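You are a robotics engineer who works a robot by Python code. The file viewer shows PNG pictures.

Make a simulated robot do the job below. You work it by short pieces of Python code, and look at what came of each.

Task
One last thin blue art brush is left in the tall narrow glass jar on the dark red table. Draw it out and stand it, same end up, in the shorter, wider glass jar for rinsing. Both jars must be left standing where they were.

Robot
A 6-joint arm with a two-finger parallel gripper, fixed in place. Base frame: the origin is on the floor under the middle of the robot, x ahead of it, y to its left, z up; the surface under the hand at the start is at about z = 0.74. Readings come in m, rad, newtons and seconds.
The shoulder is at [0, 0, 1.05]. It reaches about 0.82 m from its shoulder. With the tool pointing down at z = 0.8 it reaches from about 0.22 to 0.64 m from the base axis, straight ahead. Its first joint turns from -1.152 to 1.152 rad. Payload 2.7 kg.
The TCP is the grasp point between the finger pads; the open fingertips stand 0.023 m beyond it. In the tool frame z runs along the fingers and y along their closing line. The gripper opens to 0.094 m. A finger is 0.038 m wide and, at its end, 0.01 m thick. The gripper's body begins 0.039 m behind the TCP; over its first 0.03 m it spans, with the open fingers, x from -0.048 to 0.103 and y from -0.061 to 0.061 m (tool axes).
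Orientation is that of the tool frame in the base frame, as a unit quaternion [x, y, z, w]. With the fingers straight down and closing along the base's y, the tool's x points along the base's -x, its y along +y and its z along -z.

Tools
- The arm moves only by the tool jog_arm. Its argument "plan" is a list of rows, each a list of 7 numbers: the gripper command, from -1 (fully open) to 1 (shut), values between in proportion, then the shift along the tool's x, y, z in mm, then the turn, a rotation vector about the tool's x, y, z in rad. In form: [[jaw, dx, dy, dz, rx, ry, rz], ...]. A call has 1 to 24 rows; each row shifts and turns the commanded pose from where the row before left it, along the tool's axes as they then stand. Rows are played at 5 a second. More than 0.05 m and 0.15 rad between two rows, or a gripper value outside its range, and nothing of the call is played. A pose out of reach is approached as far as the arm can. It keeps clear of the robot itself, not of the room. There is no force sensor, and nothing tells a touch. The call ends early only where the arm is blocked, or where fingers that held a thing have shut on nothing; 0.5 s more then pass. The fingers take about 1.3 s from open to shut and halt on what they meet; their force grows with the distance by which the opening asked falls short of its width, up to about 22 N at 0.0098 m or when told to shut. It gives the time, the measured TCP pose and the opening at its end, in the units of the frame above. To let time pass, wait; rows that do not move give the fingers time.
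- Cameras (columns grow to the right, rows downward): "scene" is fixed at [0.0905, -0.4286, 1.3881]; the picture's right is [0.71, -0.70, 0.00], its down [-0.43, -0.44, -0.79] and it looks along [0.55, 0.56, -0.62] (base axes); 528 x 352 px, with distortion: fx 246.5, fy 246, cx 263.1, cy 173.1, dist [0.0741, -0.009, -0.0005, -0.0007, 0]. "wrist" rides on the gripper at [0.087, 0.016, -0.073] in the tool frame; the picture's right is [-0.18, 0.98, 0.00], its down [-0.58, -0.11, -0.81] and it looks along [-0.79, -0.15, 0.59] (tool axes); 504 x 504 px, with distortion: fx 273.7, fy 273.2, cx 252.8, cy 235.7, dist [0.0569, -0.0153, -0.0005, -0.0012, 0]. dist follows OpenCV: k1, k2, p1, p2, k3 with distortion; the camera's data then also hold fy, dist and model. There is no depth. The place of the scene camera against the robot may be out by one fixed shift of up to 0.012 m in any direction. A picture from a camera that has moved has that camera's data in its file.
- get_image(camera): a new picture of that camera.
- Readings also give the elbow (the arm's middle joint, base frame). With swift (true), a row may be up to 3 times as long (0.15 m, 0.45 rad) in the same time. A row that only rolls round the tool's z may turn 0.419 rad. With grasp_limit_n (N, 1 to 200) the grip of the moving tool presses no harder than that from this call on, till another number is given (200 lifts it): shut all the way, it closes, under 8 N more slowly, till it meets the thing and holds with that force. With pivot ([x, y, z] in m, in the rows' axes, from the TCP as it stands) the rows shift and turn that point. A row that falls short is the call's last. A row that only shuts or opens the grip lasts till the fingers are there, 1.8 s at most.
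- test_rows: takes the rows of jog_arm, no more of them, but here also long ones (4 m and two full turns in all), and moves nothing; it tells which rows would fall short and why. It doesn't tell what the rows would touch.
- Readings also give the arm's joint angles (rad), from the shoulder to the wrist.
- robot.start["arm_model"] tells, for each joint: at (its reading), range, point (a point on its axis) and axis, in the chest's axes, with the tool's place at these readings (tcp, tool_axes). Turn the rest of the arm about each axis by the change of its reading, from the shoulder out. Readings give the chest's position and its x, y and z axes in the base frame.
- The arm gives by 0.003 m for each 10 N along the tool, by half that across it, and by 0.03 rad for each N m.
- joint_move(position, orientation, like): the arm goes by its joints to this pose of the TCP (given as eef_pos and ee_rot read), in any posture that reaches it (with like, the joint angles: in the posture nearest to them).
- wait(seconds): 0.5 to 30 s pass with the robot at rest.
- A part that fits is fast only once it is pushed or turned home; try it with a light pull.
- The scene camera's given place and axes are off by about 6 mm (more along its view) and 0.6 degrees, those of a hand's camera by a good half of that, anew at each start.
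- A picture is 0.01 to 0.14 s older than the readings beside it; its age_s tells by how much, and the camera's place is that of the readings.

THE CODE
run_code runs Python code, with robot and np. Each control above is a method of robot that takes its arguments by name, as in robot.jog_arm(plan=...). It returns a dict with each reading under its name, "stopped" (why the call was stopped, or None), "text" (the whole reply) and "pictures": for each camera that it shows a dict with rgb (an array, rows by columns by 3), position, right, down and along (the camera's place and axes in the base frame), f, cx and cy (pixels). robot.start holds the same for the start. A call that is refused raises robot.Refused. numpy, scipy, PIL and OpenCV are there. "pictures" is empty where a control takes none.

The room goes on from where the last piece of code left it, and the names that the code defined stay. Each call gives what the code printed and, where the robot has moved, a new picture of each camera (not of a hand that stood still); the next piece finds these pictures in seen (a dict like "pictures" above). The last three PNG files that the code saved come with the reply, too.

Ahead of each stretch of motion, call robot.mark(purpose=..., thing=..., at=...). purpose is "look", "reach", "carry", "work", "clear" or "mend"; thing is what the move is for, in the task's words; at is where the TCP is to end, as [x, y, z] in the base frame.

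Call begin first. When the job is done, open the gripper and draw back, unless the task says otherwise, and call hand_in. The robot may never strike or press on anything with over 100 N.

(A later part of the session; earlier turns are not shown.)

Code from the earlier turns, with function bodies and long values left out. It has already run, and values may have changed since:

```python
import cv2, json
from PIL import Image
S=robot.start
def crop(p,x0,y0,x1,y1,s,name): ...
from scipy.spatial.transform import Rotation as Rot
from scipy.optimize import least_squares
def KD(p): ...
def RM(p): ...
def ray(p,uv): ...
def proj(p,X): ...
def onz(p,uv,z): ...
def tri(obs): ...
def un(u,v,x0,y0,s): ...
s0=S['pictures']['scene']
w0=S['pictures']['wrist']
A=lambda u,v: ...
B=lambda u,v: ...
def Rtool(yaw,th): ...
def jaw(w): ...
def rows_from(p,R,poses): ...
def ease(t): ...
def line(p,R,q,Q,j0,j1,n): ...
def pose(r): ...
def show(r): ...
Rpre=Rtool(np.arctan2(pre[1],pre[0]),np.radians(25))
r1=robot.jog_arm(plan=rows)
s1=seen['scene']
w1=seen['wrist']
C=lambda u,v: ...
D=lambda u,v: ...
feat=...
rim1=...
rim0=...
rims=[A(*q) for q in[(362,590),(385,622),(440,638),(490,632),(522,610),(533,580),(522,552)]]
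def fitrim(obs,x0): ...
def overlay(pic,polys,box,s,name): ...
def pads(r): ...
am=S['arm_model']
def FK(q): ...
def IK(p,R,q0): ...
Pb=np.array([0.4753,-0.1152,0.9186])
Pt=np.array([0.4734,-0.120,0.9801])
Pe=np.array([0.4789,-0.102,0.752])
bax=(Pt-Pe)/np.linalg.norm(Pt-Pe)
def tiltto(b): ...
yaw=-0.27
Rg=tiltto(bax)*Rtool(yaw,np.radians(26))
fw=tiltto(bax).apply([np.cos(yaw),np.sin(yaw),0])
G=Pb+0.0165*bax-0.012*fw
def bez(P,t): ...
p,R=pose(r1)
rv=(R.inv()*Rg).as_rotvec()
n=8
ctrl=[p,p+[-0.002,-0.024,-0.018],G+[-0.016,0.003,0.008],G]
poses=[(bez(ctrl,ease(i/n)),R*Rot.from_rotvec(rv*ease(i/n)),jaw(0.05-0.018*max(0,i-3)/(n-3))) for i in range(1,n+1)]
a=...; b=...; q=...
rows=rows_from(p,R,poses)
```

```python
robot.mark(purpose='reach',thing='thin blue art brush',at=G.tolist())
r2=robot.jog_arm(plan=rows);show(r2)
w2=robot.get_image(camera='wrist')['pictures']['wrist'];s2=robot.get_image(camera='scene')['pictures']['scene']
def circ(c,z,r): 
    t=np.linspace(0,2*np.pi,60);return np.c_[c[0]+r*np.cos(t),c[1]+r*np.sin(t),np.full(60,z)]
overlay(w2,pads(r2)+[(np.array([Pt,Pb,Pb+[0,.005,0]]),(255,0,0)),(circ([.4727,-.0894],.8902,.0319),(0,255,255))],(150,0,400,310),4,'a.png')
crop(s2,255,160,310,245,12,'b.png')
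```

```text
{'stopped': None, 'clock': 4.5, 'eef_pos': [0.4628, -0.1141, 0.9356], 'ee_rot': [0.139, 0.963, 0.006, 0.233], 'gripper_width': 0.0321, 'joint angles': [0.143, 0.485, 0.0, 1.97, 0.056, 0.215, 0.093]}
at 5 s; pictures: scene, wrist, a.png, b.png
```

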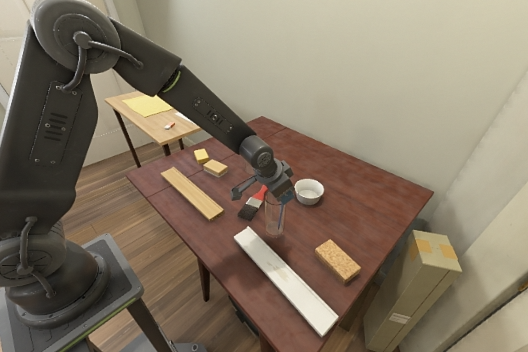

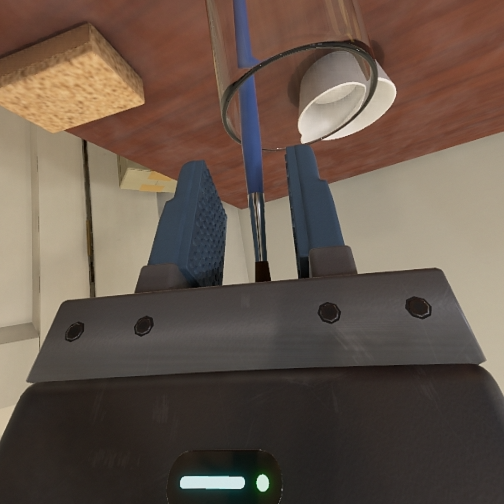

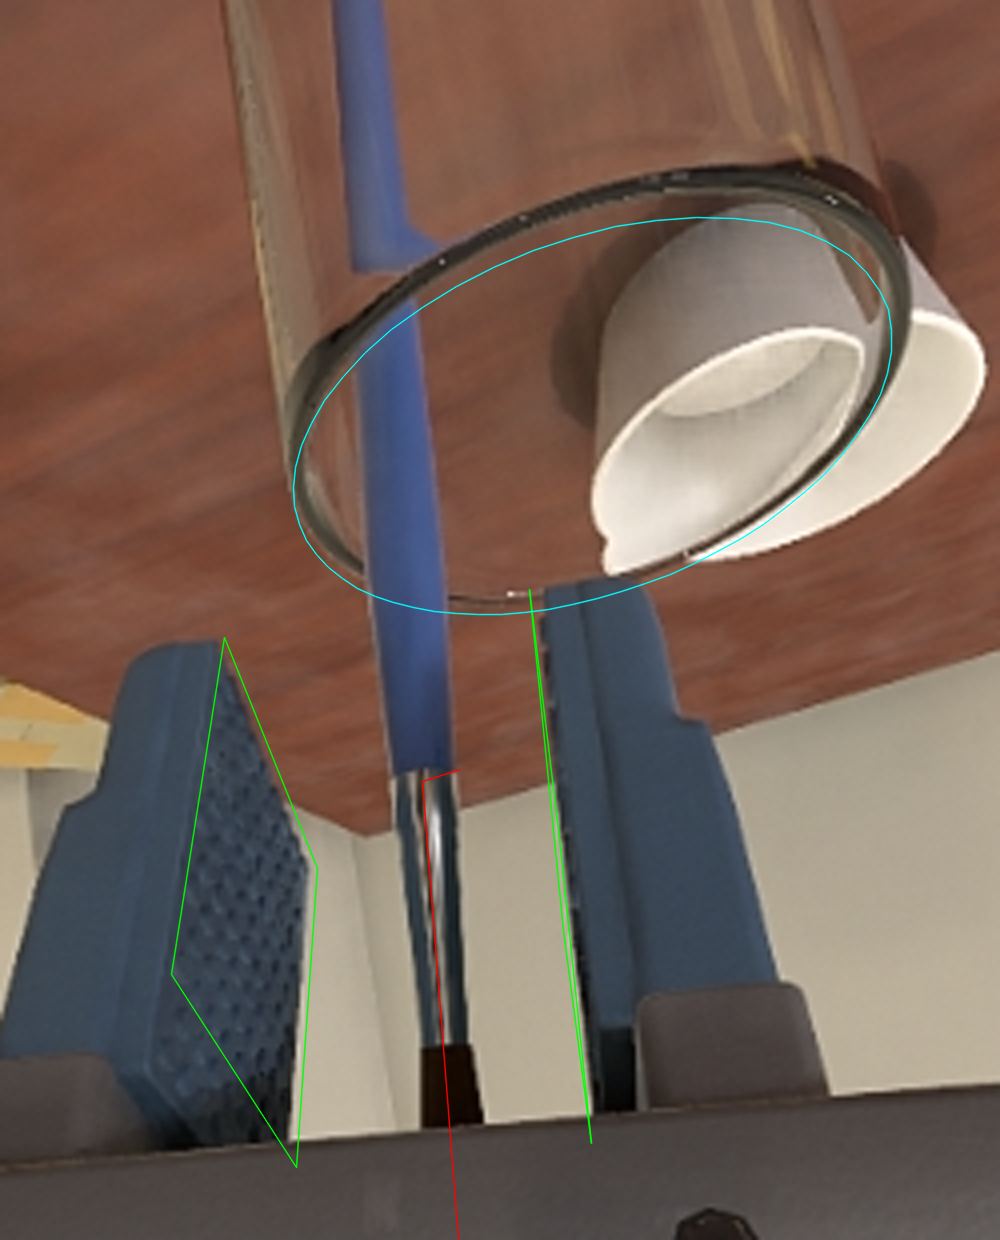

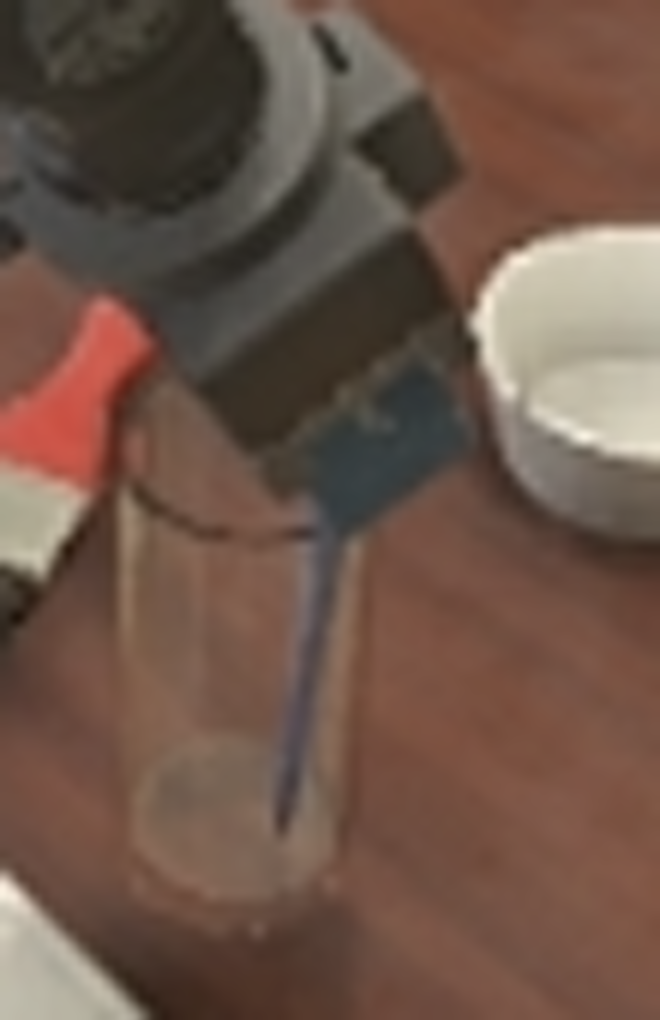

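```python
E=lambda u,v:un(u,v,150,0,4)
rim2=[E(*q) for q in[(297,450),(312,385),(370,318),(445,262),(530,220),(620,190),(720,178),(810,190),(870,228),(900,290),(890,365),(850,435),(780,500),(690,553),(520,600),(460,600),(350,555),(312,512)]]
print(tri([(w1,C(188,707)),(w2,E(423,773))]),tri([(w1,C(182,944)),(w2,E(447,1046))]))
print(tri([(w0,D(275,660)),(w2,E(423,773))]),tri([(w0,D(385,830)),(w2,E(447,1046))]))
print(fitrim([(w1,rim1),(w2,rim2)],[.47,-.09,.89,.03]))
print({k:v for k,v in w2.items() if k!='rgb'})
crop(w2,0,10,160,140,6,'a.png');crop(w0,235,60,325,125,10,'b.png');crop(s0,400,170,450,215,14,'c.png')
```

```text
(array([ 0.4789, -0.1165,  0.9164]), [0.0002, 0.0002]) (array([ 0.4756, -0.1179,  0.95  ]), [0.0003, 0.0003])
(array([ 0.4756, -0.1149,  0.9177]), [0.0001, 0.0001]) (array([ 0.4748, -0.1173,  0.9501]), [0.0, 0.0])
(array([ 0.48  , -0.09  ,  0.8834,  0.0343]), np.float64(1.683054826623332))
{'position': array([ 0.36  , -0.0699,  0.9612]), 'right': array([0.4187, 0.8943, 0.1576]), 'down': array([ 0.1041, -0.2196,  0.97  ]), 'along': array([ 0.9021, -0.3897, -0.185 ]), 'f': 273.7, 'cx': 252.8, 'cy': 235.7, 'fy': 273.2, 'dist': array([ 0.0569, -0.0153, -0.0005, -0.0012,  0.    ]), 'model': 'radial', 'age_s': 0.03}
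at 5 s; pictures: a.png, b.png, c.png
```

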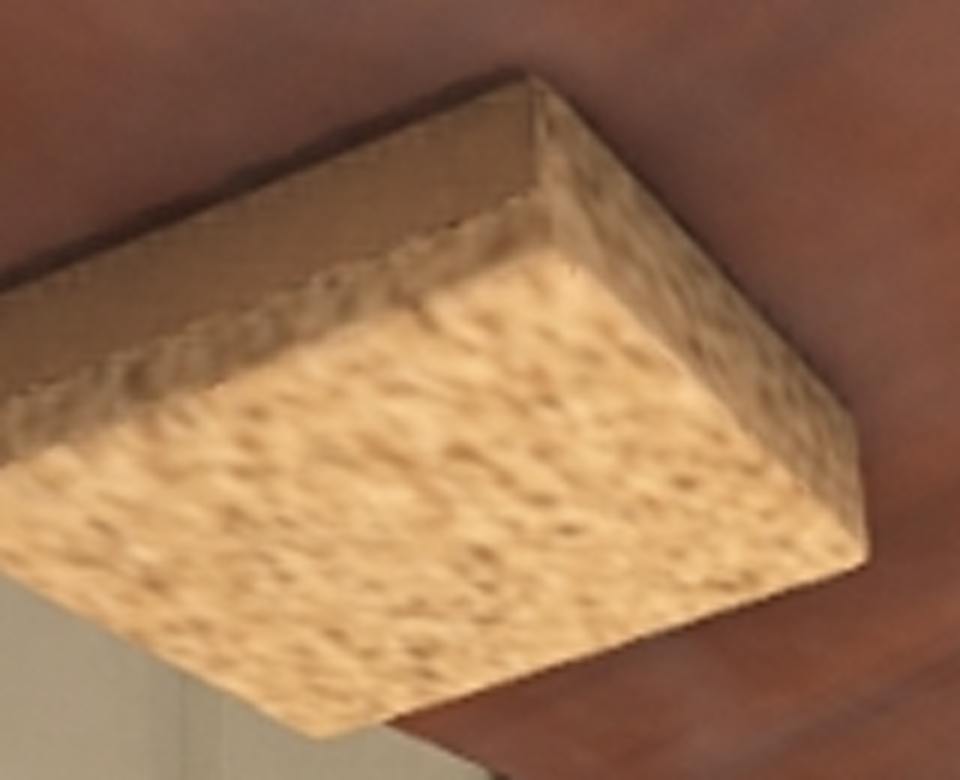

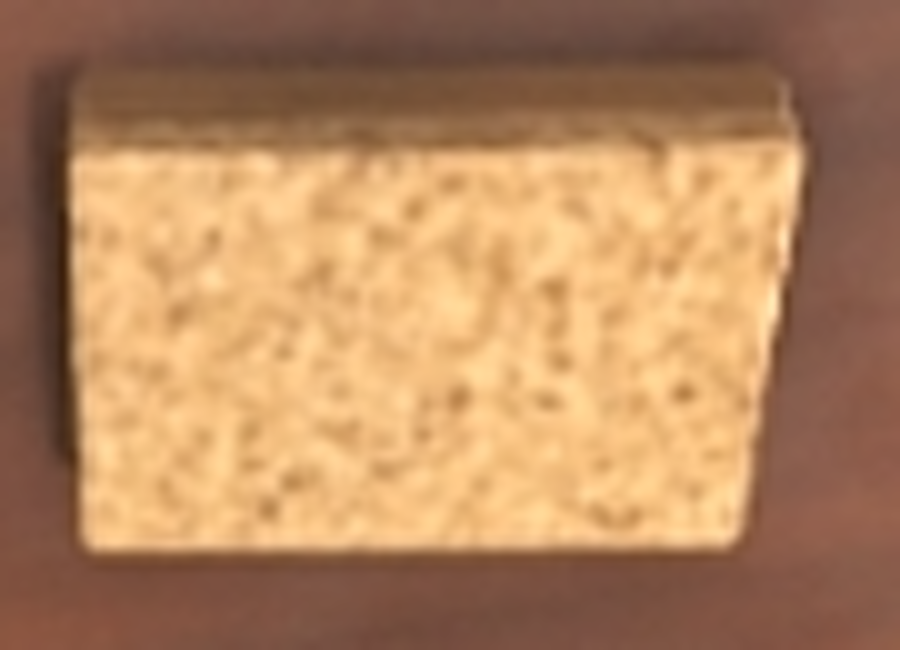

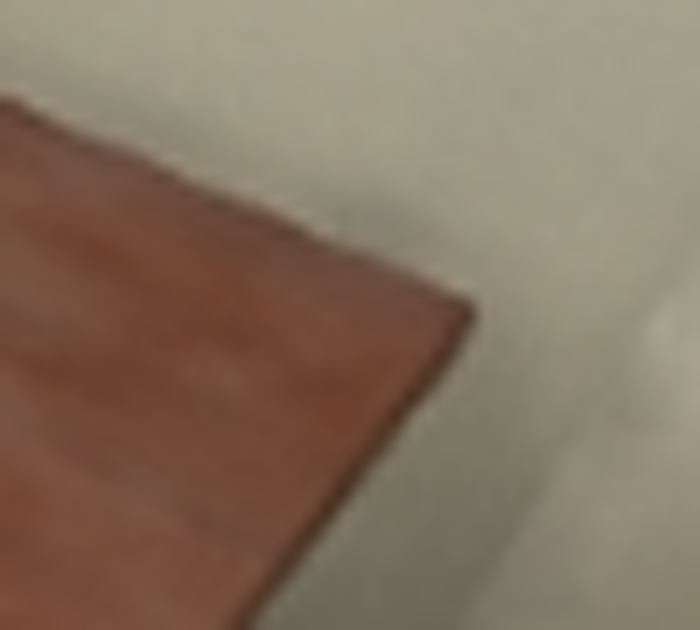

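```python
p,R=pose(r2)
print([R.inv().apply(np.array(X)-p) for X in([.4756,-.1149,.9177],[.4748,-.1173,.9501])])
robot.mark(purpose='reach',thing='thin blue art brush',at=(p+R.apply([0,.0018,.001])).tolist())
r3=robot.jog_arm(plan=[[jaw(0.02),0,1.8,1.0,0,0,0],[1,0,0,0,0,0,0]],grasp_limit_n=12);show(r3)
w3=robot.get_image(camera='wrist')['pictures']['wrist'];s3=robot.get_image(camera='scene')['pictures']['scene']
crop(w3,150,0,400,310,4,'a.png');crop(s3,255,160,310,245,12,'b.png')
```

```text
[array([-0.0031,  0.0013,  0.0218]), array([-0.0176,  0.0012, -0.0074])]
{'stopped': None, 'clock': 6.2, 'eef_pos': [0.4634, -0.1109, 0.9345], 'ee_rot': [0.144, 0.962, 0.005, 0.232], 'gripper_width': 0.0065, 'joint angles': [0.136, 0.487, 0.0, 1.976, 0.026, 0.209, 0.134]}
at 6 s; pictures: scene, wrist, a.png, b.png
```

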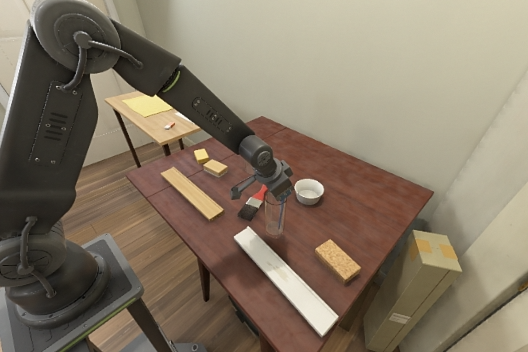

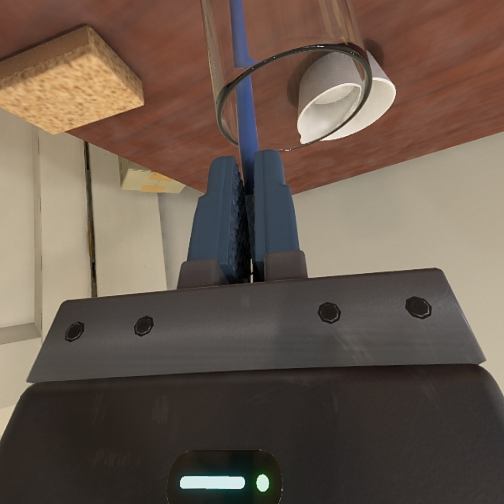

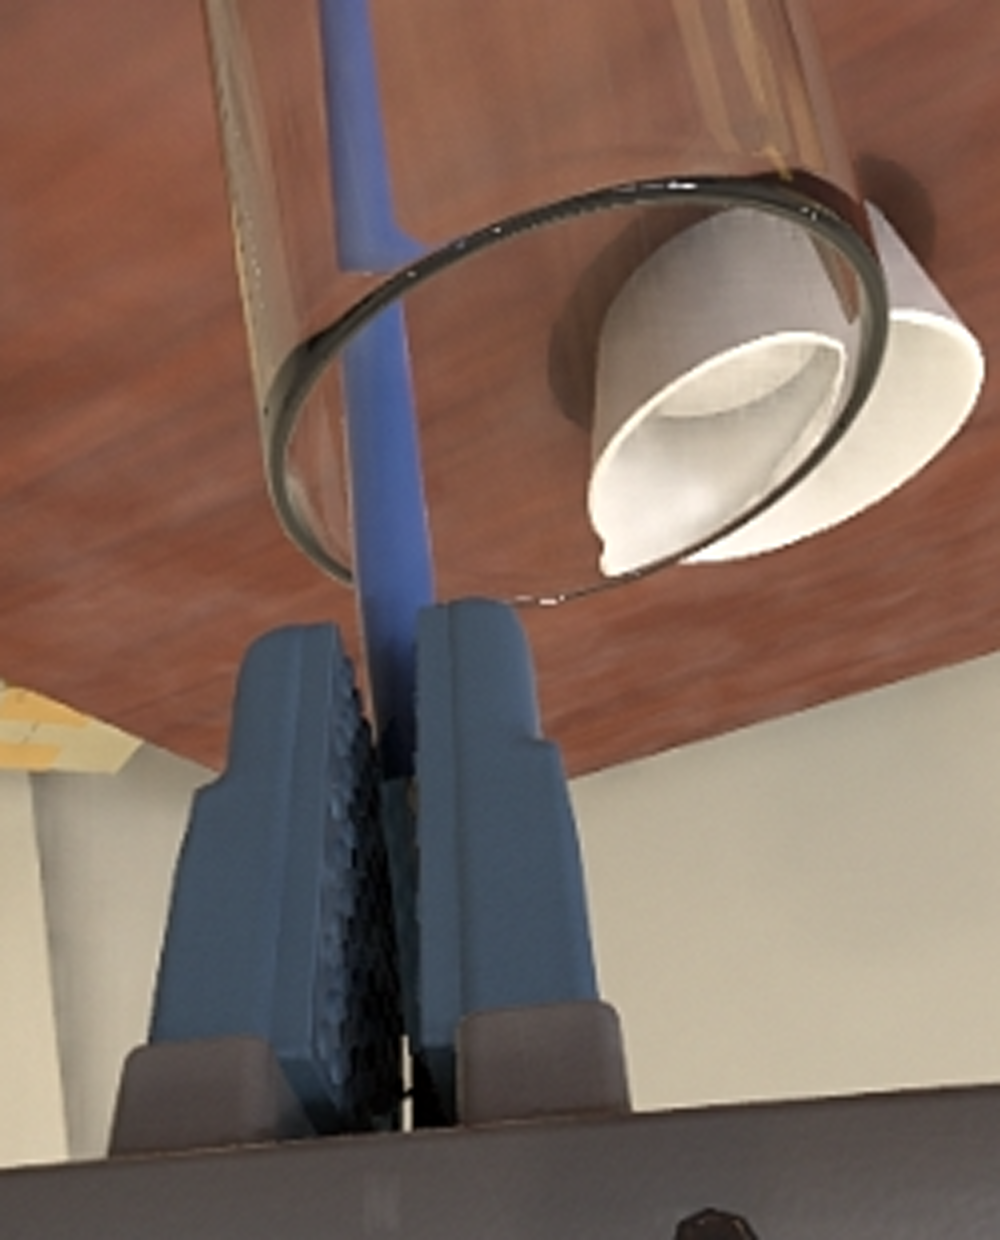

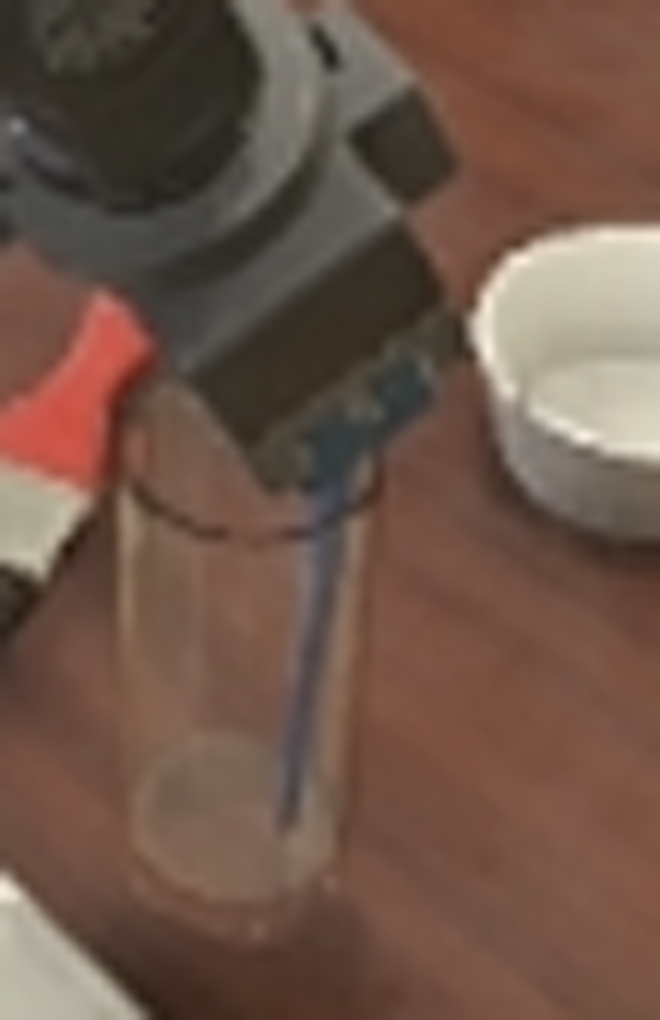

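```python
p,R=pose(r3)
Pe3=np.array([0.481,-0.102,0.752]);Pb3=np.array([.4758,-.1138,.918])
eT=R.inv().apply(Pe3-p);bT=R.inv().apply(Pb3-p);print(eT,bT)
camT=R.inv().apply(w3['position']-p);camR=RM(w3)@R.as_matrix()
def wcam(p,R):
    M=camR@R.as_matrix().T;d=dict(w3);d.update(position=p+R.apply(camT),right=M[0],down=M[1],along=M[2]);return d
JS=np.array([.652,.205])
for yw,e in[(0.1,[.474,-.09,.925]),(0.3,[.474,-.09,.925]),(0.3,[.50,-.05,.93]),(0.4,[.50,-.05,.93]),(0.4,[.53,0,.92]),(0.4,[.56,0.05,.905])]:
    Q=Rtool(yw,np.radians(26));t=np.array(e)-Q.apply(eT);uv=proj(wcam(t,Q),circ(JS,.855,.042))
    print(yw,e,t,uv.min(0),uv.max(0),proj(wcam(t,Q),[*JS,.745]),IK(t,Q,np.array(r3['joint angles']))[0])
```

```text
[ 0.0687 -0.0006  0.1702] [-0.004  -0.0006  0.0204]
0.1 [0.474, -0.09, 0.925] [ 0.4611 -0.0907  1.1081] [453.8105 -15.4198] [551.2308  54.1455] [[478.3931 -53.2205]] [ 0.1281  0.1943  0.      1.7461  0.1442  0.7629 -0.3103]
0.3 [0.474, -0.09, 0.925] [ 0.4615 -0.0932  1.1081] [398.5093  38.4144] [473.0735  88.6298] [[419.6511  -1.8589]] [ 0.1729  0.2193 -0.      1.6948  0.2725  0.8366 -0.6161]
0.3 [0.5, -0.05, 0.93] [ 0.4875 -0.0532  1.1131] [383.1528  12.2163] [462.2589  71.9172] [[405.8804 -27.3309]] [ 0.0671  0.2627 -0.      1.629   0.2142  0.8343 -0.4779]
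0.4 [0.5, -0.05, 0.93] [ 0.4879 -0.0545  1.1131] [361.6173  32.4354] [432.902   84.7945] [[383.0732  -7.9828]] [ 0.0878  0.2769  0.      1.6013  0.2712  0.8749 -0.6214]
0.4 [0.53, 0, 0.92] [ 0.5179 -0.0045  1.1031] [342.4256   8.0704] [420.9233  71.8965] [[366.4891 -33.3424]] [-0.0305  0.3546  0.      1.5325  0.2146  0.8392 -0.4796]
0.4 [0.56, 0.05, 0.905] [0.5479 0.0455 1.0881] [318.147  -20.0368] [406.0706  59.3216] [[345.8794 -62.0797]] [-0.1342  0.4564 -0.      1.4371  0.1592  0.8145 -0.3498]
at 6 s; pictures: none, as the robot has not moved
```

```python
p,R=pose(r3)
uT=(bT-eT)/np.linalg.norm(bT-eT)
up0=R.apply(uT);Tl=tiltto(up0);Ru=Tl.inv()*R   # the hand with the brush upright
yaw0=np.arctan2(-Ru.apply([0,1,0])[0],Ru.apply([0,1,0])[1]);print(yaw0)
def Rb(yw,tilt=Rot.identity()): return tilt*Rot.from_euler('z',yw-yaw0)*Ru
n=13;poses=[];q=np.array(r3['joint angles']);ok=True
for i in range(1,n+1):
    s=ease(i/n);c=ease(min(1,i/7))
    e=np.r_[Pe3[:2]+(np.array([.474,-.090])-Pe3[:2])*c,.752+(.925-.752)*s]
    Q=Rb(yaw0+(0.3-yaw0)*ease(max(0,(i-3)/(n-3))),Rot.from_rotvec(Tl.as_rotvec()*(1-c)))
    t=e-Q.apply(eT);poses.append((t,Q,1));q2,err=IK(t,Q,q);ok&=np.abs(q2-q).max()<.2;q=q2;print(t,q)
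rows=rows_from(p,R,poses);tx=robot.test_rows(plan=rows)['text'];print(tx,ok)
if ok and 'every row' in tx:
    robot.mark(purpose='carry',thing='thin blue art brush',at=poses[-1][0].tolist())
    r4=robot.jog_arm(plan=rows);show(r4)
    w4=robot.get_image(camera='wrist')['pictures']['wrist'];s4=robot.get_image(camera='scene')['pictures']['scene']
    crop(w4,364,0,504,120,7,'a.png');crop(s4,235,100,335,245,8,'b.png')
```

```text
-0.2795453174912251
[ 0.4633 -0.1097  0.9371] [ 0.1294  0.4782  0.      1.9819 -0.01    0.2142  0.1762]
[ 0.4632 -0.1062  0.9446] [ 0.1171  0.458  -0.      1.9917 -0.0745  0.2284  0.2454]
[ 0.4629 -0.1012  0.9566] [ 0.0998  0.4274  0.      2.0007 -0.1493  0.257   0.3261]
[ 0.4626 -0.0958  0.9724] [ 0.0832  0.3906  0.      1.9987 -0.1814  0.3024  0.3499]
[ 0.4622 -0.0913  0.9909] [ 0.0732  0.3513  0.      1.9818 -0.1525  0.3602  0.2847]
[ 0.4618 -0.0886  1.0112] [ 0.0737  0.3131  0.      1.9516 -0.0838  0.4264  0.1556]
[ 0.4615 -0.0884  1.0321] [ 0.0867  0.2799  0.      1.9097  0.0064  0.4999 -0.0123]
[ 0.4614 -0.0895  1.0523] [ 0.1072  0.2543  0.      1.8611  0.0934  0.5788 -0.184 ]
[ 0.4615 -0.0906  1.0708] [ 0.1278  0.2367  0.      1.8115  0.1617  0.6578 -0.3339]
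[ 0.4615 -0.0916  1.0864] [ 0.1461  0.2266  0.      1.7651  0.2116  0.7299 -0.4547]
[ 0.4617 -0.0924  1.0982] [ 0.1602  0.2221  0.      1.727   0.245   0.7877 -0.5427]
[ 0.4618 -0.0929  1.1056] [ 0.169   0.2207  0.      1.7019  0.2641  0.8252 -0.5959]
[ 0.4618 -0.0931  1.1081] [ 0.1719  0.2204  0.      1.6931  0.2702  0.8381 -0.6137]
every row is in reach True
{'stopped': None, 'clock': 9.3, 'eef_pos': [0.4626, -0.0942, 1.109], 'ee_rot': [-0.149, 0.963, 0.037, 0.221], 'gripper_width': 0.0065, 'joint angles': [0.178, 0.225, 0.0, 1.684, 0.281, 0.846, -0.63]}
at 9 s; pictures: scene, wrist, a.png, b.png
```

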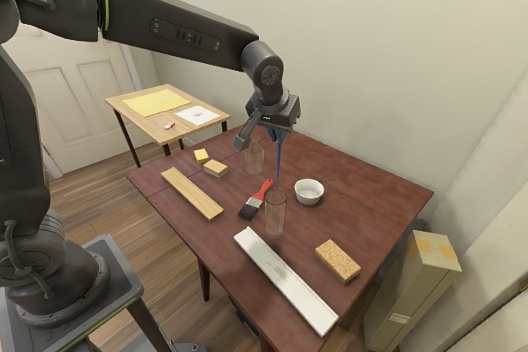

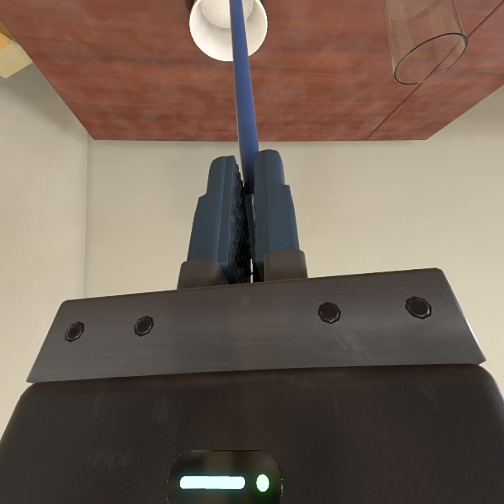

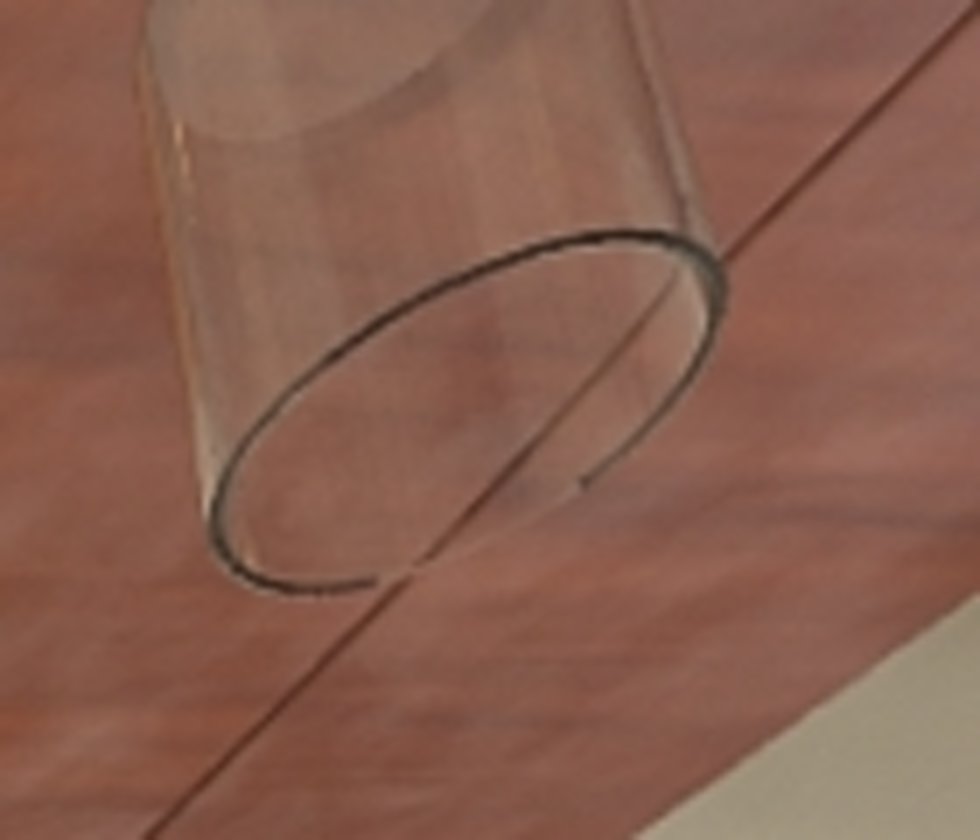

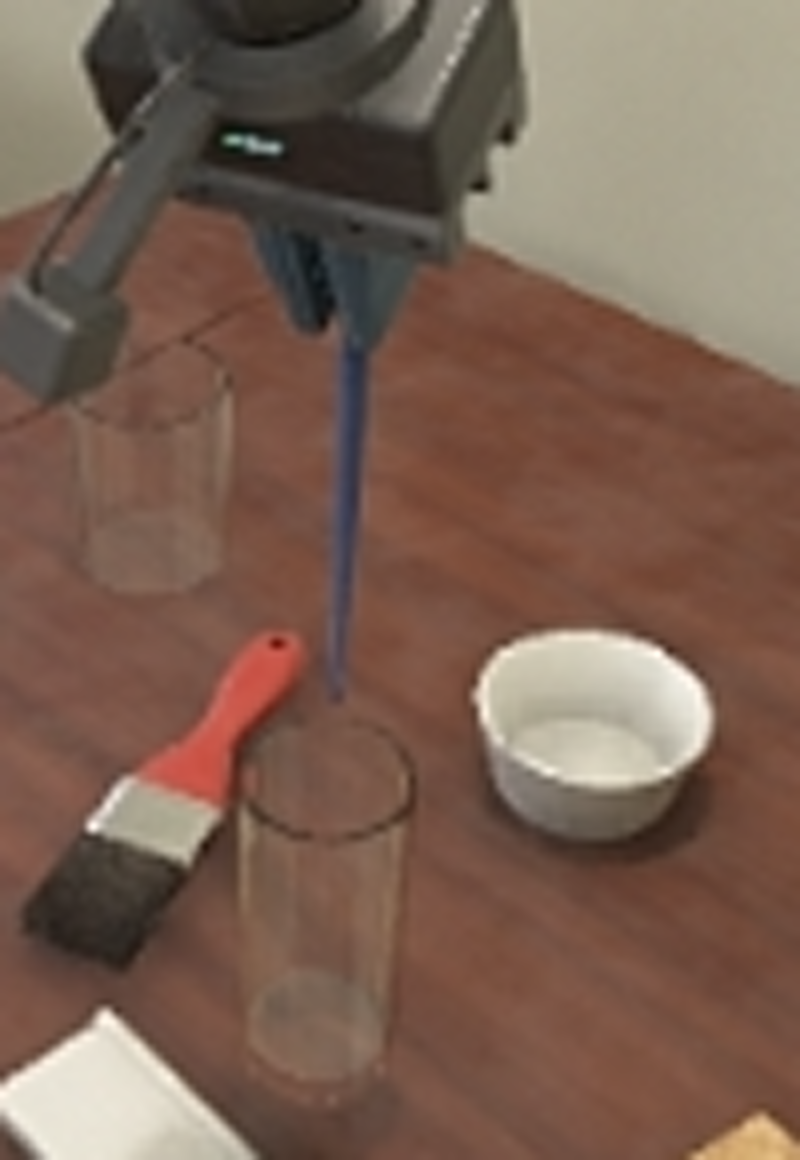

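```python
crop(w4,70,0,290,160,5,'a.png');crop(w4,340,110,450,160,9,'b.png');crop(s1,245,105,305,140,16,'c.png')
```

```text
at 9 s; pictures: a.png, b.png, c.png
```

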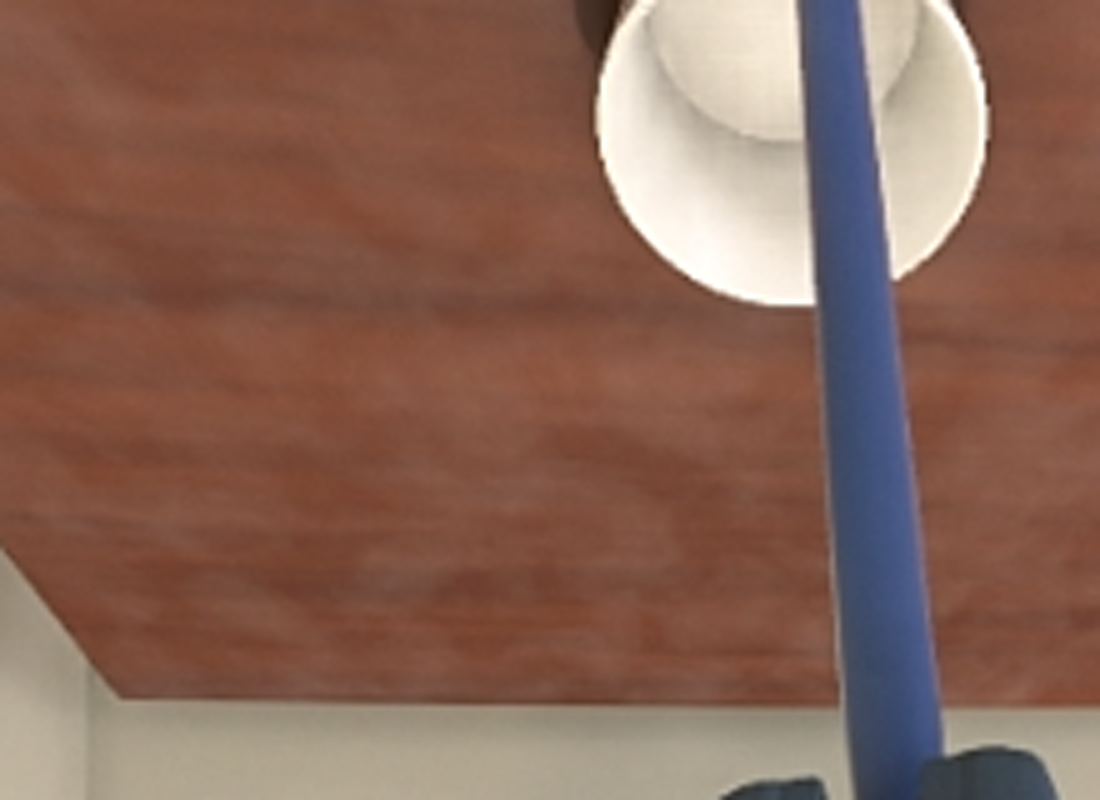

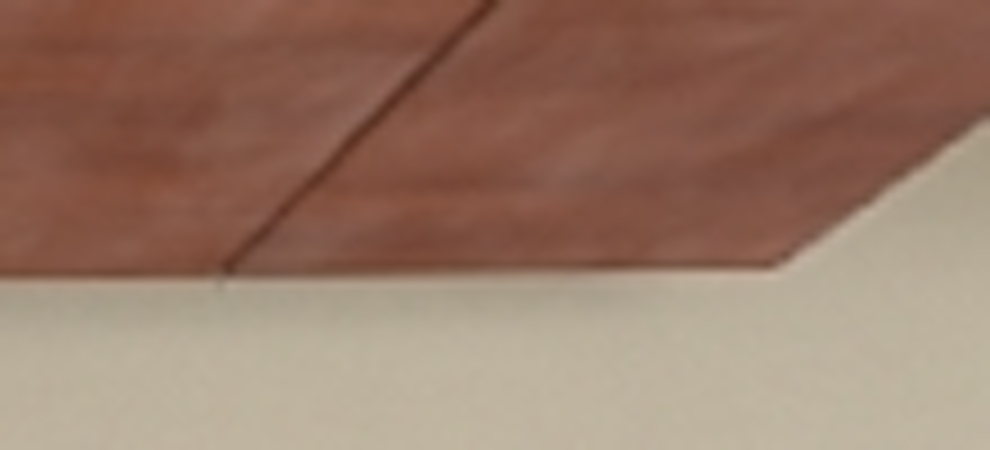

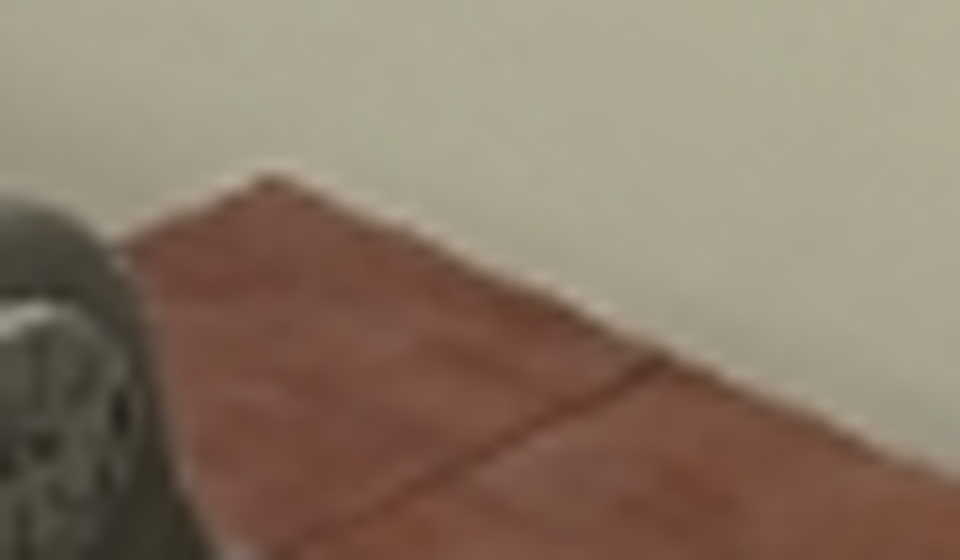

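```python
F=lambda u,v:un(u,v,364,0,7);H=lambda u,v:un(u,v,235,100,8);Js=lambda u,v:un(u,v,235,135,20)
k1=lambda u,v:un(u,v,0,0,6);k2=lambda u,v:un(u,v,0,10,6);k0=lambda u,v:un(u,v,235,60,10);ks=lambda u,v:un(u,v,300,225,12)
cams={'s':s0,'w0':w0,'w1':w1,'w2':w2,'w3':w3,'w4':w4}
pts={'cR':{'s':un(478,303,400,170,14),'w0':un(712,441,30,110,3),'w1':C(182,1008),'w2':E(366,838),'w4':un(120,698,70,0,5)},
'cL':{'s':un(270,172,245,105,16),'w4':un(780,268,340,110,9)},
'seam':{'s':un(668,357,245,105,16),'w4':un(224,276,340,110,9)},
'k0':{'w1':k1(653,48),'w2':k2(532,72),'w0':k0(783,66)},
'hole':{'s':A(398,443),'w1':un(472,110,420,0,10)},
'k1':{'s':ks(182,292),'w1':k1(655,185),'w2':k2(552,246),'w0':k0(805,143)},
'k2':{'s':ks(362,167),'w1':k1(885,497),'w2':k2(868,560),'w0':k0(742,550)},
'k3':{'s':ks(735,510),'w1':k1(372,602),'w2':k2(318,742),'w0':k0(84,553)},
'k4':{'s':ks(540,660),'w1':k1(47,338),'w0':k0(70,153)},
'tip':{'s':A(531,420),'w0':D(495,1000),'w1':C(178,1183)},
'ft':{'s':A(518,490),'w0':D(385,830),'w1':C(182,944),'w2':E(447,1046)},
'bt':{'s':A(507,551),'w0':D(275,660),'w1':C(188,710),'w2':E(423,780)}}
rimS4=[F(*q) for q in[(216,520),(240,455),(300,385),(380,322),(460,278),(550,246),(630,235),(690,245),(718,290),(700,355),(650,425),(585,485),(375,581),(310,590),(250,577)]]
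rimSs=[Js(*q) for q in[(158,275),(175,220),(220,182),(270,152),(470,155),(530,190),(572,250),(540,300),(470,348),(400,370),(330,368),(240,340),(195,312)]]
circs={'tall':({'w0':rim0,'w1':rim1,'s':rims},[.473,-.089,.89,.032]),'short':({'w4':rimS4,'s':rimSs},[.652,.2,.855,.04])}
def adj(c,x):
    M=RM(c);d=dict(c);d['position']=np.array(c['position'])+M.T@x[:3];M2=Rot.from_rotvec(x[3:]).as_matrix()@M
    d.update(right=M2[0],down=M2[1],along=M2[2]);return d
names=list(pts)
x0=np.r_[np.zeros(12),np.concatenate([tri([(cams[c],uv) for c,uv in pts[n].items()])[0] for n in names]),np.concatenate([v[1] for v in circs.values()]),.74]
def res(x):
    cs={k:adj(c,x[:6] if k=='s' else x[6:12]) for k,c in cams.items()};r=[]
    for i,n in enumerate(names):
        X=x[12+3*i:15+3*i]
        for c,uv in pts[n].items(): r+=list((proj(cs[c],X)[0]-uv)/(.5 if c=='s' else .8))
        if i<4:r.append((X[2]-x[-1])/.001)
    o=12+3*len(names)
    for j,(ob,_) in enumerate(circs.values()):
        y=x[o+4*j:o+4*j+4];Cc=circ(y,y[2],y[3])
        for c,L in ob.items():
            U=proj(cs[c],Cc)
            for uv in L:
                a=U[:-1];d=U[1:]-a;t=np.clip(((uv-a)*d).sum(1)/(d*d).sum(1),0,1);dd=np.linalg.norm(a+d*t[:,None]-uv,axis=1);k=dd.argmin()
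                v=uv-a[k];r.append((d[k,0]*v[1]-d[k,1]*v[0])/np.linalg.norm(d[k])/(1 if c=='s' else 2))
    r+=list(x[:12]/np.array([.007,.007,.009,.008,.008,.008,.002,.002,.003,.005,.005,.005]));r.append((x[-1]-.74)/.004)
    return np.array(r)
sol=least_squares(res,x0,x_scale=.01);x=sol.x;o=12+3*len(names)
print(x[:12],np.sqrt(np.mean(sol.fun**2)));print({n:x[12+3*i:15+3*i] for i,n in enumerate(names)});print(x[o:])
print('sd',np.sqrt(np.diag(np.linalg.inv(sol.jac.T@sol.jac)))[o:])
xs,xw=x[:6],x[6:12];sc=adj(s0,xs);TJ=x[o:o+4];SJ=x[o+4:o+8];zt=x[-1]
for z in(.742,.747,.752,.757):print(z,'end0',onz(sc,A(469,838),z),onz(adj(w0,xw),B(268,229),z),'short floor',onz(sc,Js(380,680),z),'tall floor',onz(sc,A(435,825),z))
p,R=pose(r4);print('pred end',p+R.apply(eT))
for z in(.915,.92,.925,.93):print(z,onz(sc,H(337,703),z))
```

```text
[-0.0033  0.0016  0.0033  0.0085  0.0072 -0.007   0.0042 -0.0013 -0.0016
 -0.0105 -0.0015 -0.0068] 0.5980486127026128
{'cR': array([ 1.0203, -0.3701,  0.7378]), 'cL': array([1.0307, 0.5534, 0.7384]), 'seam': array([1.0266, 0.354 , 0.7384]), 'k0': array([ 0.4872, -0.2245,  0.7389]), 'hole': array([0.6237, 0.0915, 0.7562]), 'k1': array([ 0.4871, -0.2238,  0.765 ]), 'k2': array([ 0.5473, -0.2345,  0.7664]), 'k3': array([ 0.5284, -0.3424,  0.7654]), 'k4': array([ 0.4692, -0.3307,  0.7653]), 'tip': array([ 0.4714, -0.1138,  0.9786]), 'ft': array([ 0.4718, -0.1111,  0.9489]), 'bt': array([ 0.4721, -0.1085,  0.9182])}
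[ 0.4692 -0.0828  0.89    0.0313  0.6391  0.2002  0.8527  0.0405  0.7384]
sd [0.0018 0.0018 0.0015 0.0003 0.0209 0.0223 0.0201 0.0027 0.0022]
0.742 end0 [ 0.4784 -0.0905  0.742 ] [ 0.4773 -0.091   0.742 ] short floor [0.6421 0.2036 0.742 ] tall floor [ 0.4735 -0.0763  0.742 ]
0.747 end0 [ 0.4754 -0.0931  0.747 ] [ 0.4752 -0.093   0.747 ] short floor [0.6378 0.1987 0.747 ] tall floor [ 0.4705 -0.079   0.747 ]
0.752 end0 [ 0.4724 -0.0957  0.752 ] [ 0.4731 -0.0951  0.752 ] short floor [0.6335 0.1939 0.752 ] tall floor [ 0.4675 -0.0817  0.752 ]
0.757 end0 [ 0.4694 -0.0983  0.757 ] [ 0.471  -0.0972  0.757 ] short floor [0.6292 0.189  0.757 ] tall floor [ 0.4645 -0.0845  0.757 ]
pred end [ 0.4744 -0.09    0.9259]
0.915 [ 0.4796 -0.0772  0.915 ]
0.92 [ 0.4754 -0.0809  0.92  ]
0.925 [ 0.4713 -0.0847  0.925 ]
0.93 [ 0.4671 -0.0884  0.93  ]
at 9 s; pictures: none, as the robot has not moved
```

```python
p,R=pose(r4);e0=p+R.apply(eT)
JC=np.array([.641,.195]);yw=0.32;f2=np.array([np.cos(yw),np.sin(yw)]);lat=np.array([-np.sin(yw),np.cos(yw),0])
Rf=Rb(yw,Rot.from_rotvec(-lat*np.radians(10)));print(Rf.apply(uT))
T=JC-0.006*f2
ctrl=[e0,[*(e0[:2]+.8*(T-e0[:2])),.935],[*T,.95],[*T,.90],[*T,.785]]
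tt=np.linspace(0,1,400);PP=np.array([bez(ctrl,t) for t in tt])
wgt=np.linalg.norm(np.diff(PP,axis=0)*[1,1,1.8],axis=1);sL=np.r_[0,np.cumsum(wgt)];sL/=sL[-1]
n=21;poses=[];rv=(R.inv()*Rf).as_rotvec();q=np.array(r4['joint angles']);ok=True
for i in range(1,n+1):
    e=bez(ctrl,np.interp(ease(i/n),sL,tt));Q=R*Rot.from_rotvec(rv*ease(min(1,i/15)));t=e-Q.apply(eT);poses.append((t,Q,1))
    q2,err=IK(t,Q,q);ok&=np.abs(q2-q).max()<.25 and err<1e-3;q=q2;d=np.linalg.norm(e[:2]-JC);ok&=(e[2]>.88 or d<.02)
    print(e,round(d,3),q)
rows=rows_from(p,R,poses);tx=robot.test_rows(plan=rows)['text'];print(tx,ok)
if ok and 'every row' in tx:
    robot.mark(purpose='carry',thing='thin blue art brush',at=poses[-1][0].tolist())
    r5=robot.jog_arm(plan=rows);show(r5)
    w5=robot.get_image(camera='wrist')['pictures']['wrist'];s5=robot.get_image(camera='scene')['pictures']['scene']
    crop(w5,130,0,380,200,4,'a.png');crop(s5,220,100,290,185,12,'b.png')
```

```text
[-0.1648 -0.0546  0.9848]
[ 0.4759 -0.0874  0.926 ] 0.327 [ 0.1715  0.226   0.      1.6818  0.2796  0.8471 -0.6235]
[ 0.4804 -0.0794  0.9263] 0.318 [ 0.1524  0.2278  0.      1.6806  0.275   0.837  -0.6039]
[ 0.4878 -0.0664  0.9269] 0.303 [ 0.1213  0.2319  0.      1.6773  0.2665  0.8208 -0.5711]
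[ 0.4979 -0.0487  0.9277] 0.283 [ 0.0791  0.2396  0.      1.6701  0.253   0.7997 -0.5253]
[ 0.5105 -0.0265  0.9287] 0.257 [ 0.0274  0.2527  0.      1.6567  0.233   0.7753 -0.4666]
[ 0.5253 -0.0005  0.93  ] 0.227 [-0.0316  0.2732  0.      1.6345  0.2055  0.7499 -0.396 ]
[0.542  0.0289 0.9314] 0.193 [-0.0953  0.3026  0.      1.6008  0.1699  0.7261 -0.3152]
[0.5602 0.0609 0.9326] 0.157 [-0.1609  0.3428  0.      1.5532  0.1269  0.7067 -0.2272]
[0.5795 0.095  0.9331] 0.117 [-0.2255  0.3949  0.      1.4903  0.0786  0.6936 -0.1359]
[0.5994 0.13   0.9309] 0.077 [-0.2865  0.4599  0.      1.4135  0.0286  0.6856 -0.047 ]
[0.6176 0.162  0.9215] 0.04 [-0.3373  0.5324  0.      1.3428 -0.0162  0.6688  0.0291]
[0.6283 0.1808 0.9028] 0.019 [-0.3651  0.585   0.      1.3273 -0.0449  0.6204  0.0747]
[0.6325 0.1883 0.8816] 0.011 [-0.376   0.6159  0.      1.351  -0.0618  0.5573  0.0985]
[0.6342 0.1912 0.8611] 0.008 [-0.3803  0.6407  0.      1.3805 -0.0742  0.4977  0.1142]
[0.6349 0.1924 0.8424] 0.007 [-0.3819  0.665   0.      1.4037 -0.0842  0.4486  0.126 ]
[0.6352 0.1929 0.8257] 0.006 [-0.3825  0.6884  0.      1.4206 -0.0928  0.4085  0.1358]
[0.6353 0.1931 0.8115] 0.006 [-0.3827  0.7092  0.      1.4338 -0.101   0.3748  0.1447]
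[0.6353 0.1931 0.8001] 0.006 [-0.3826  0.7265  0.      1.4433 -0.1084  0.348   0.1526]
[0.6353 0.1931 0.7918] 0.006 [-0.3826  0.7396  0.      1.4497 -0.1144  0.3287  0.159 ]
[0.6353 0.1931 0.7867] 0.006 [-0.3825  0.7478  0.      1.4533 -0.1185  0.317   0.1632]
[0.6353 0.1931 0.785 ] 0.006 [-0.3825  0.7505  0.      1.4545 -0.1199  0.3131  0.1647]
every row is in reach True
{'stopped': None, 'clock': 13.7, 'eef_pos': [0.5949, 0.1792, 0.9622], 'ee_rot': [-0.149, 0.94, 0.049, 0.303], 'gripper_width': 0.0065, 'joint angles': [-0.38, 0.754, 0.0, 1.45, -0.122, 0.314, 0.171]}
at 14 s; pictures: scene, wrist, a.png, b.png
```

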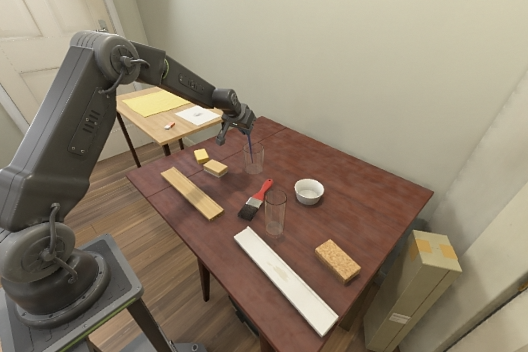

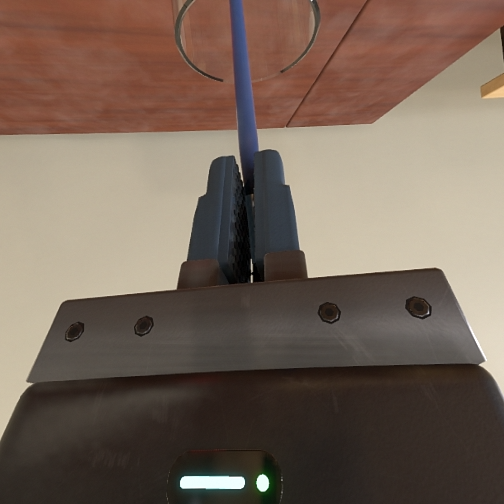

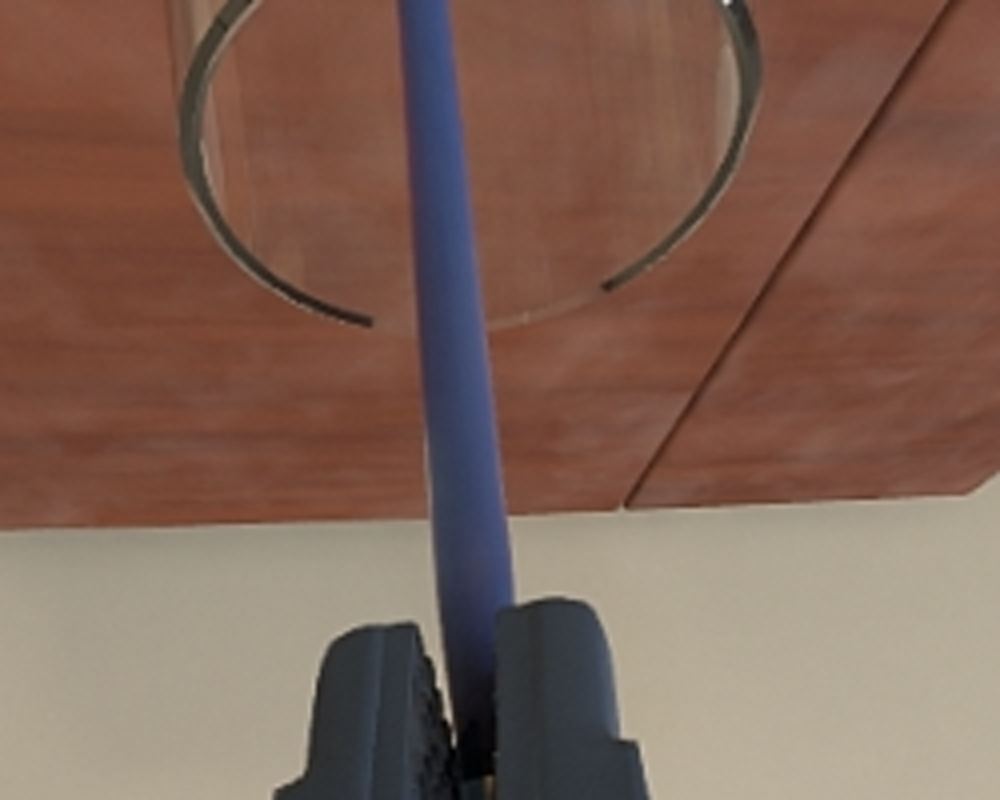

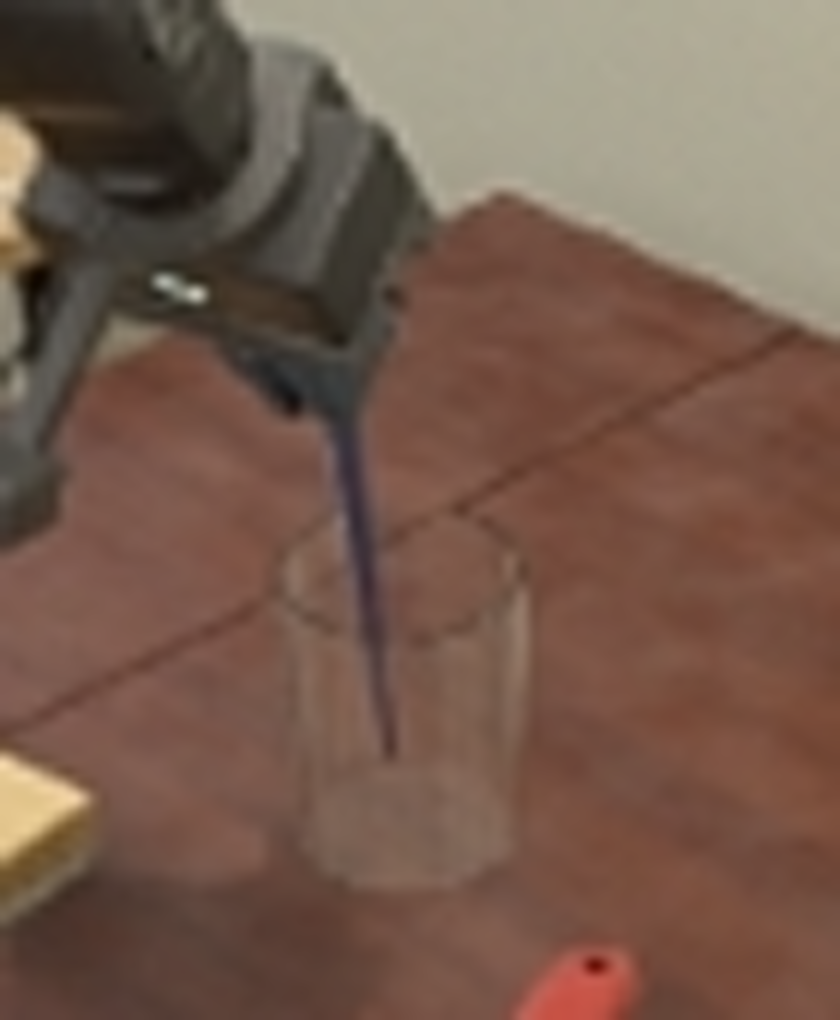

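```python
L5=lambda u,v:un(u,v,130,0,4);S5=lambda u,v:un(u,v,220,100,12)
rimS5=[L5(*q) for q in[(235,10),(203,65),(189,130),(200,195),(240,255),(300,300),(370,323),(525,318),(606,288),(680,238),(730,165),(752,90),(742,20)]]
print(fitrim([(w4,rimS4),(w5,rimS5)],SJ))
print(fitrim([(adj(w4,xw),rimS4),(adj(w5,xw),rimS5),(sc,rimSs)],SJ))
p,R=pose(r5);e=p+R.apply(eT);u=R.apply(uT);print(e,u,e+u*(.853-e[2])/u[2])
for z in(.78,.785,.79):print(onz(sc,S5(391,762),z))
# the handle at rim level, seen from wrist (plane) and scene (plane)
def plane(c,a,b):
    o,d1=ray(c,a);_,d2=ray(c,b);n=np.cross(d1,d2);n/=np.linalg.norm(n);return n,n@o
for wc in(w5,adj(w5,xw)):
    n1,d1=plane(wc,L5(425,0),L5(472,560));n2,d2=plane(sc,S5(391,755),S5(344,440))
    print([np.linalg.solve([n1,n2,[0,0,1]],[d1,d2,z]) for z in(.785,.853,.94)])
overlay(sc|{'rgb':s5['rgb']},[(circ(SJ,SJ[2],SJ[3]),(0,255,255)),(circ(SJ,zt,SJ[3]),(0,255,0))],(235,135,275,180),20,'a.png')
```

```text
(array([0.6438, 0.1957, 0.8523, 0.0405]), np.float64(1.29396468264388))
(array([0.6373, 0.2002, 0.8515, 0.0399]), np.float64(0.9677858258612089))
[0.6365 0.1925 0.7839] [-0.162  -0.055   0.9853] [0.6252 0.1886 0.853 ]
[0.6307 0.198  0.78  ]
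[0.6263 0.1928 0.785 ]
[0.6218 0.1877 0.79  ]
[array([0.6237, 0.189 , 0.785 ]), array([0.6141, 0.1855, 0.853 ]), array([0.6017, 0.181 , 0.94  ])]
[array([0.6291, 0.1959, 0.785 ]), array([0.619 , 0.1918, 0.853 ]), array([0.606 , 0.1866, 0.94  ])]
at 14 s; pictures: a.png
```

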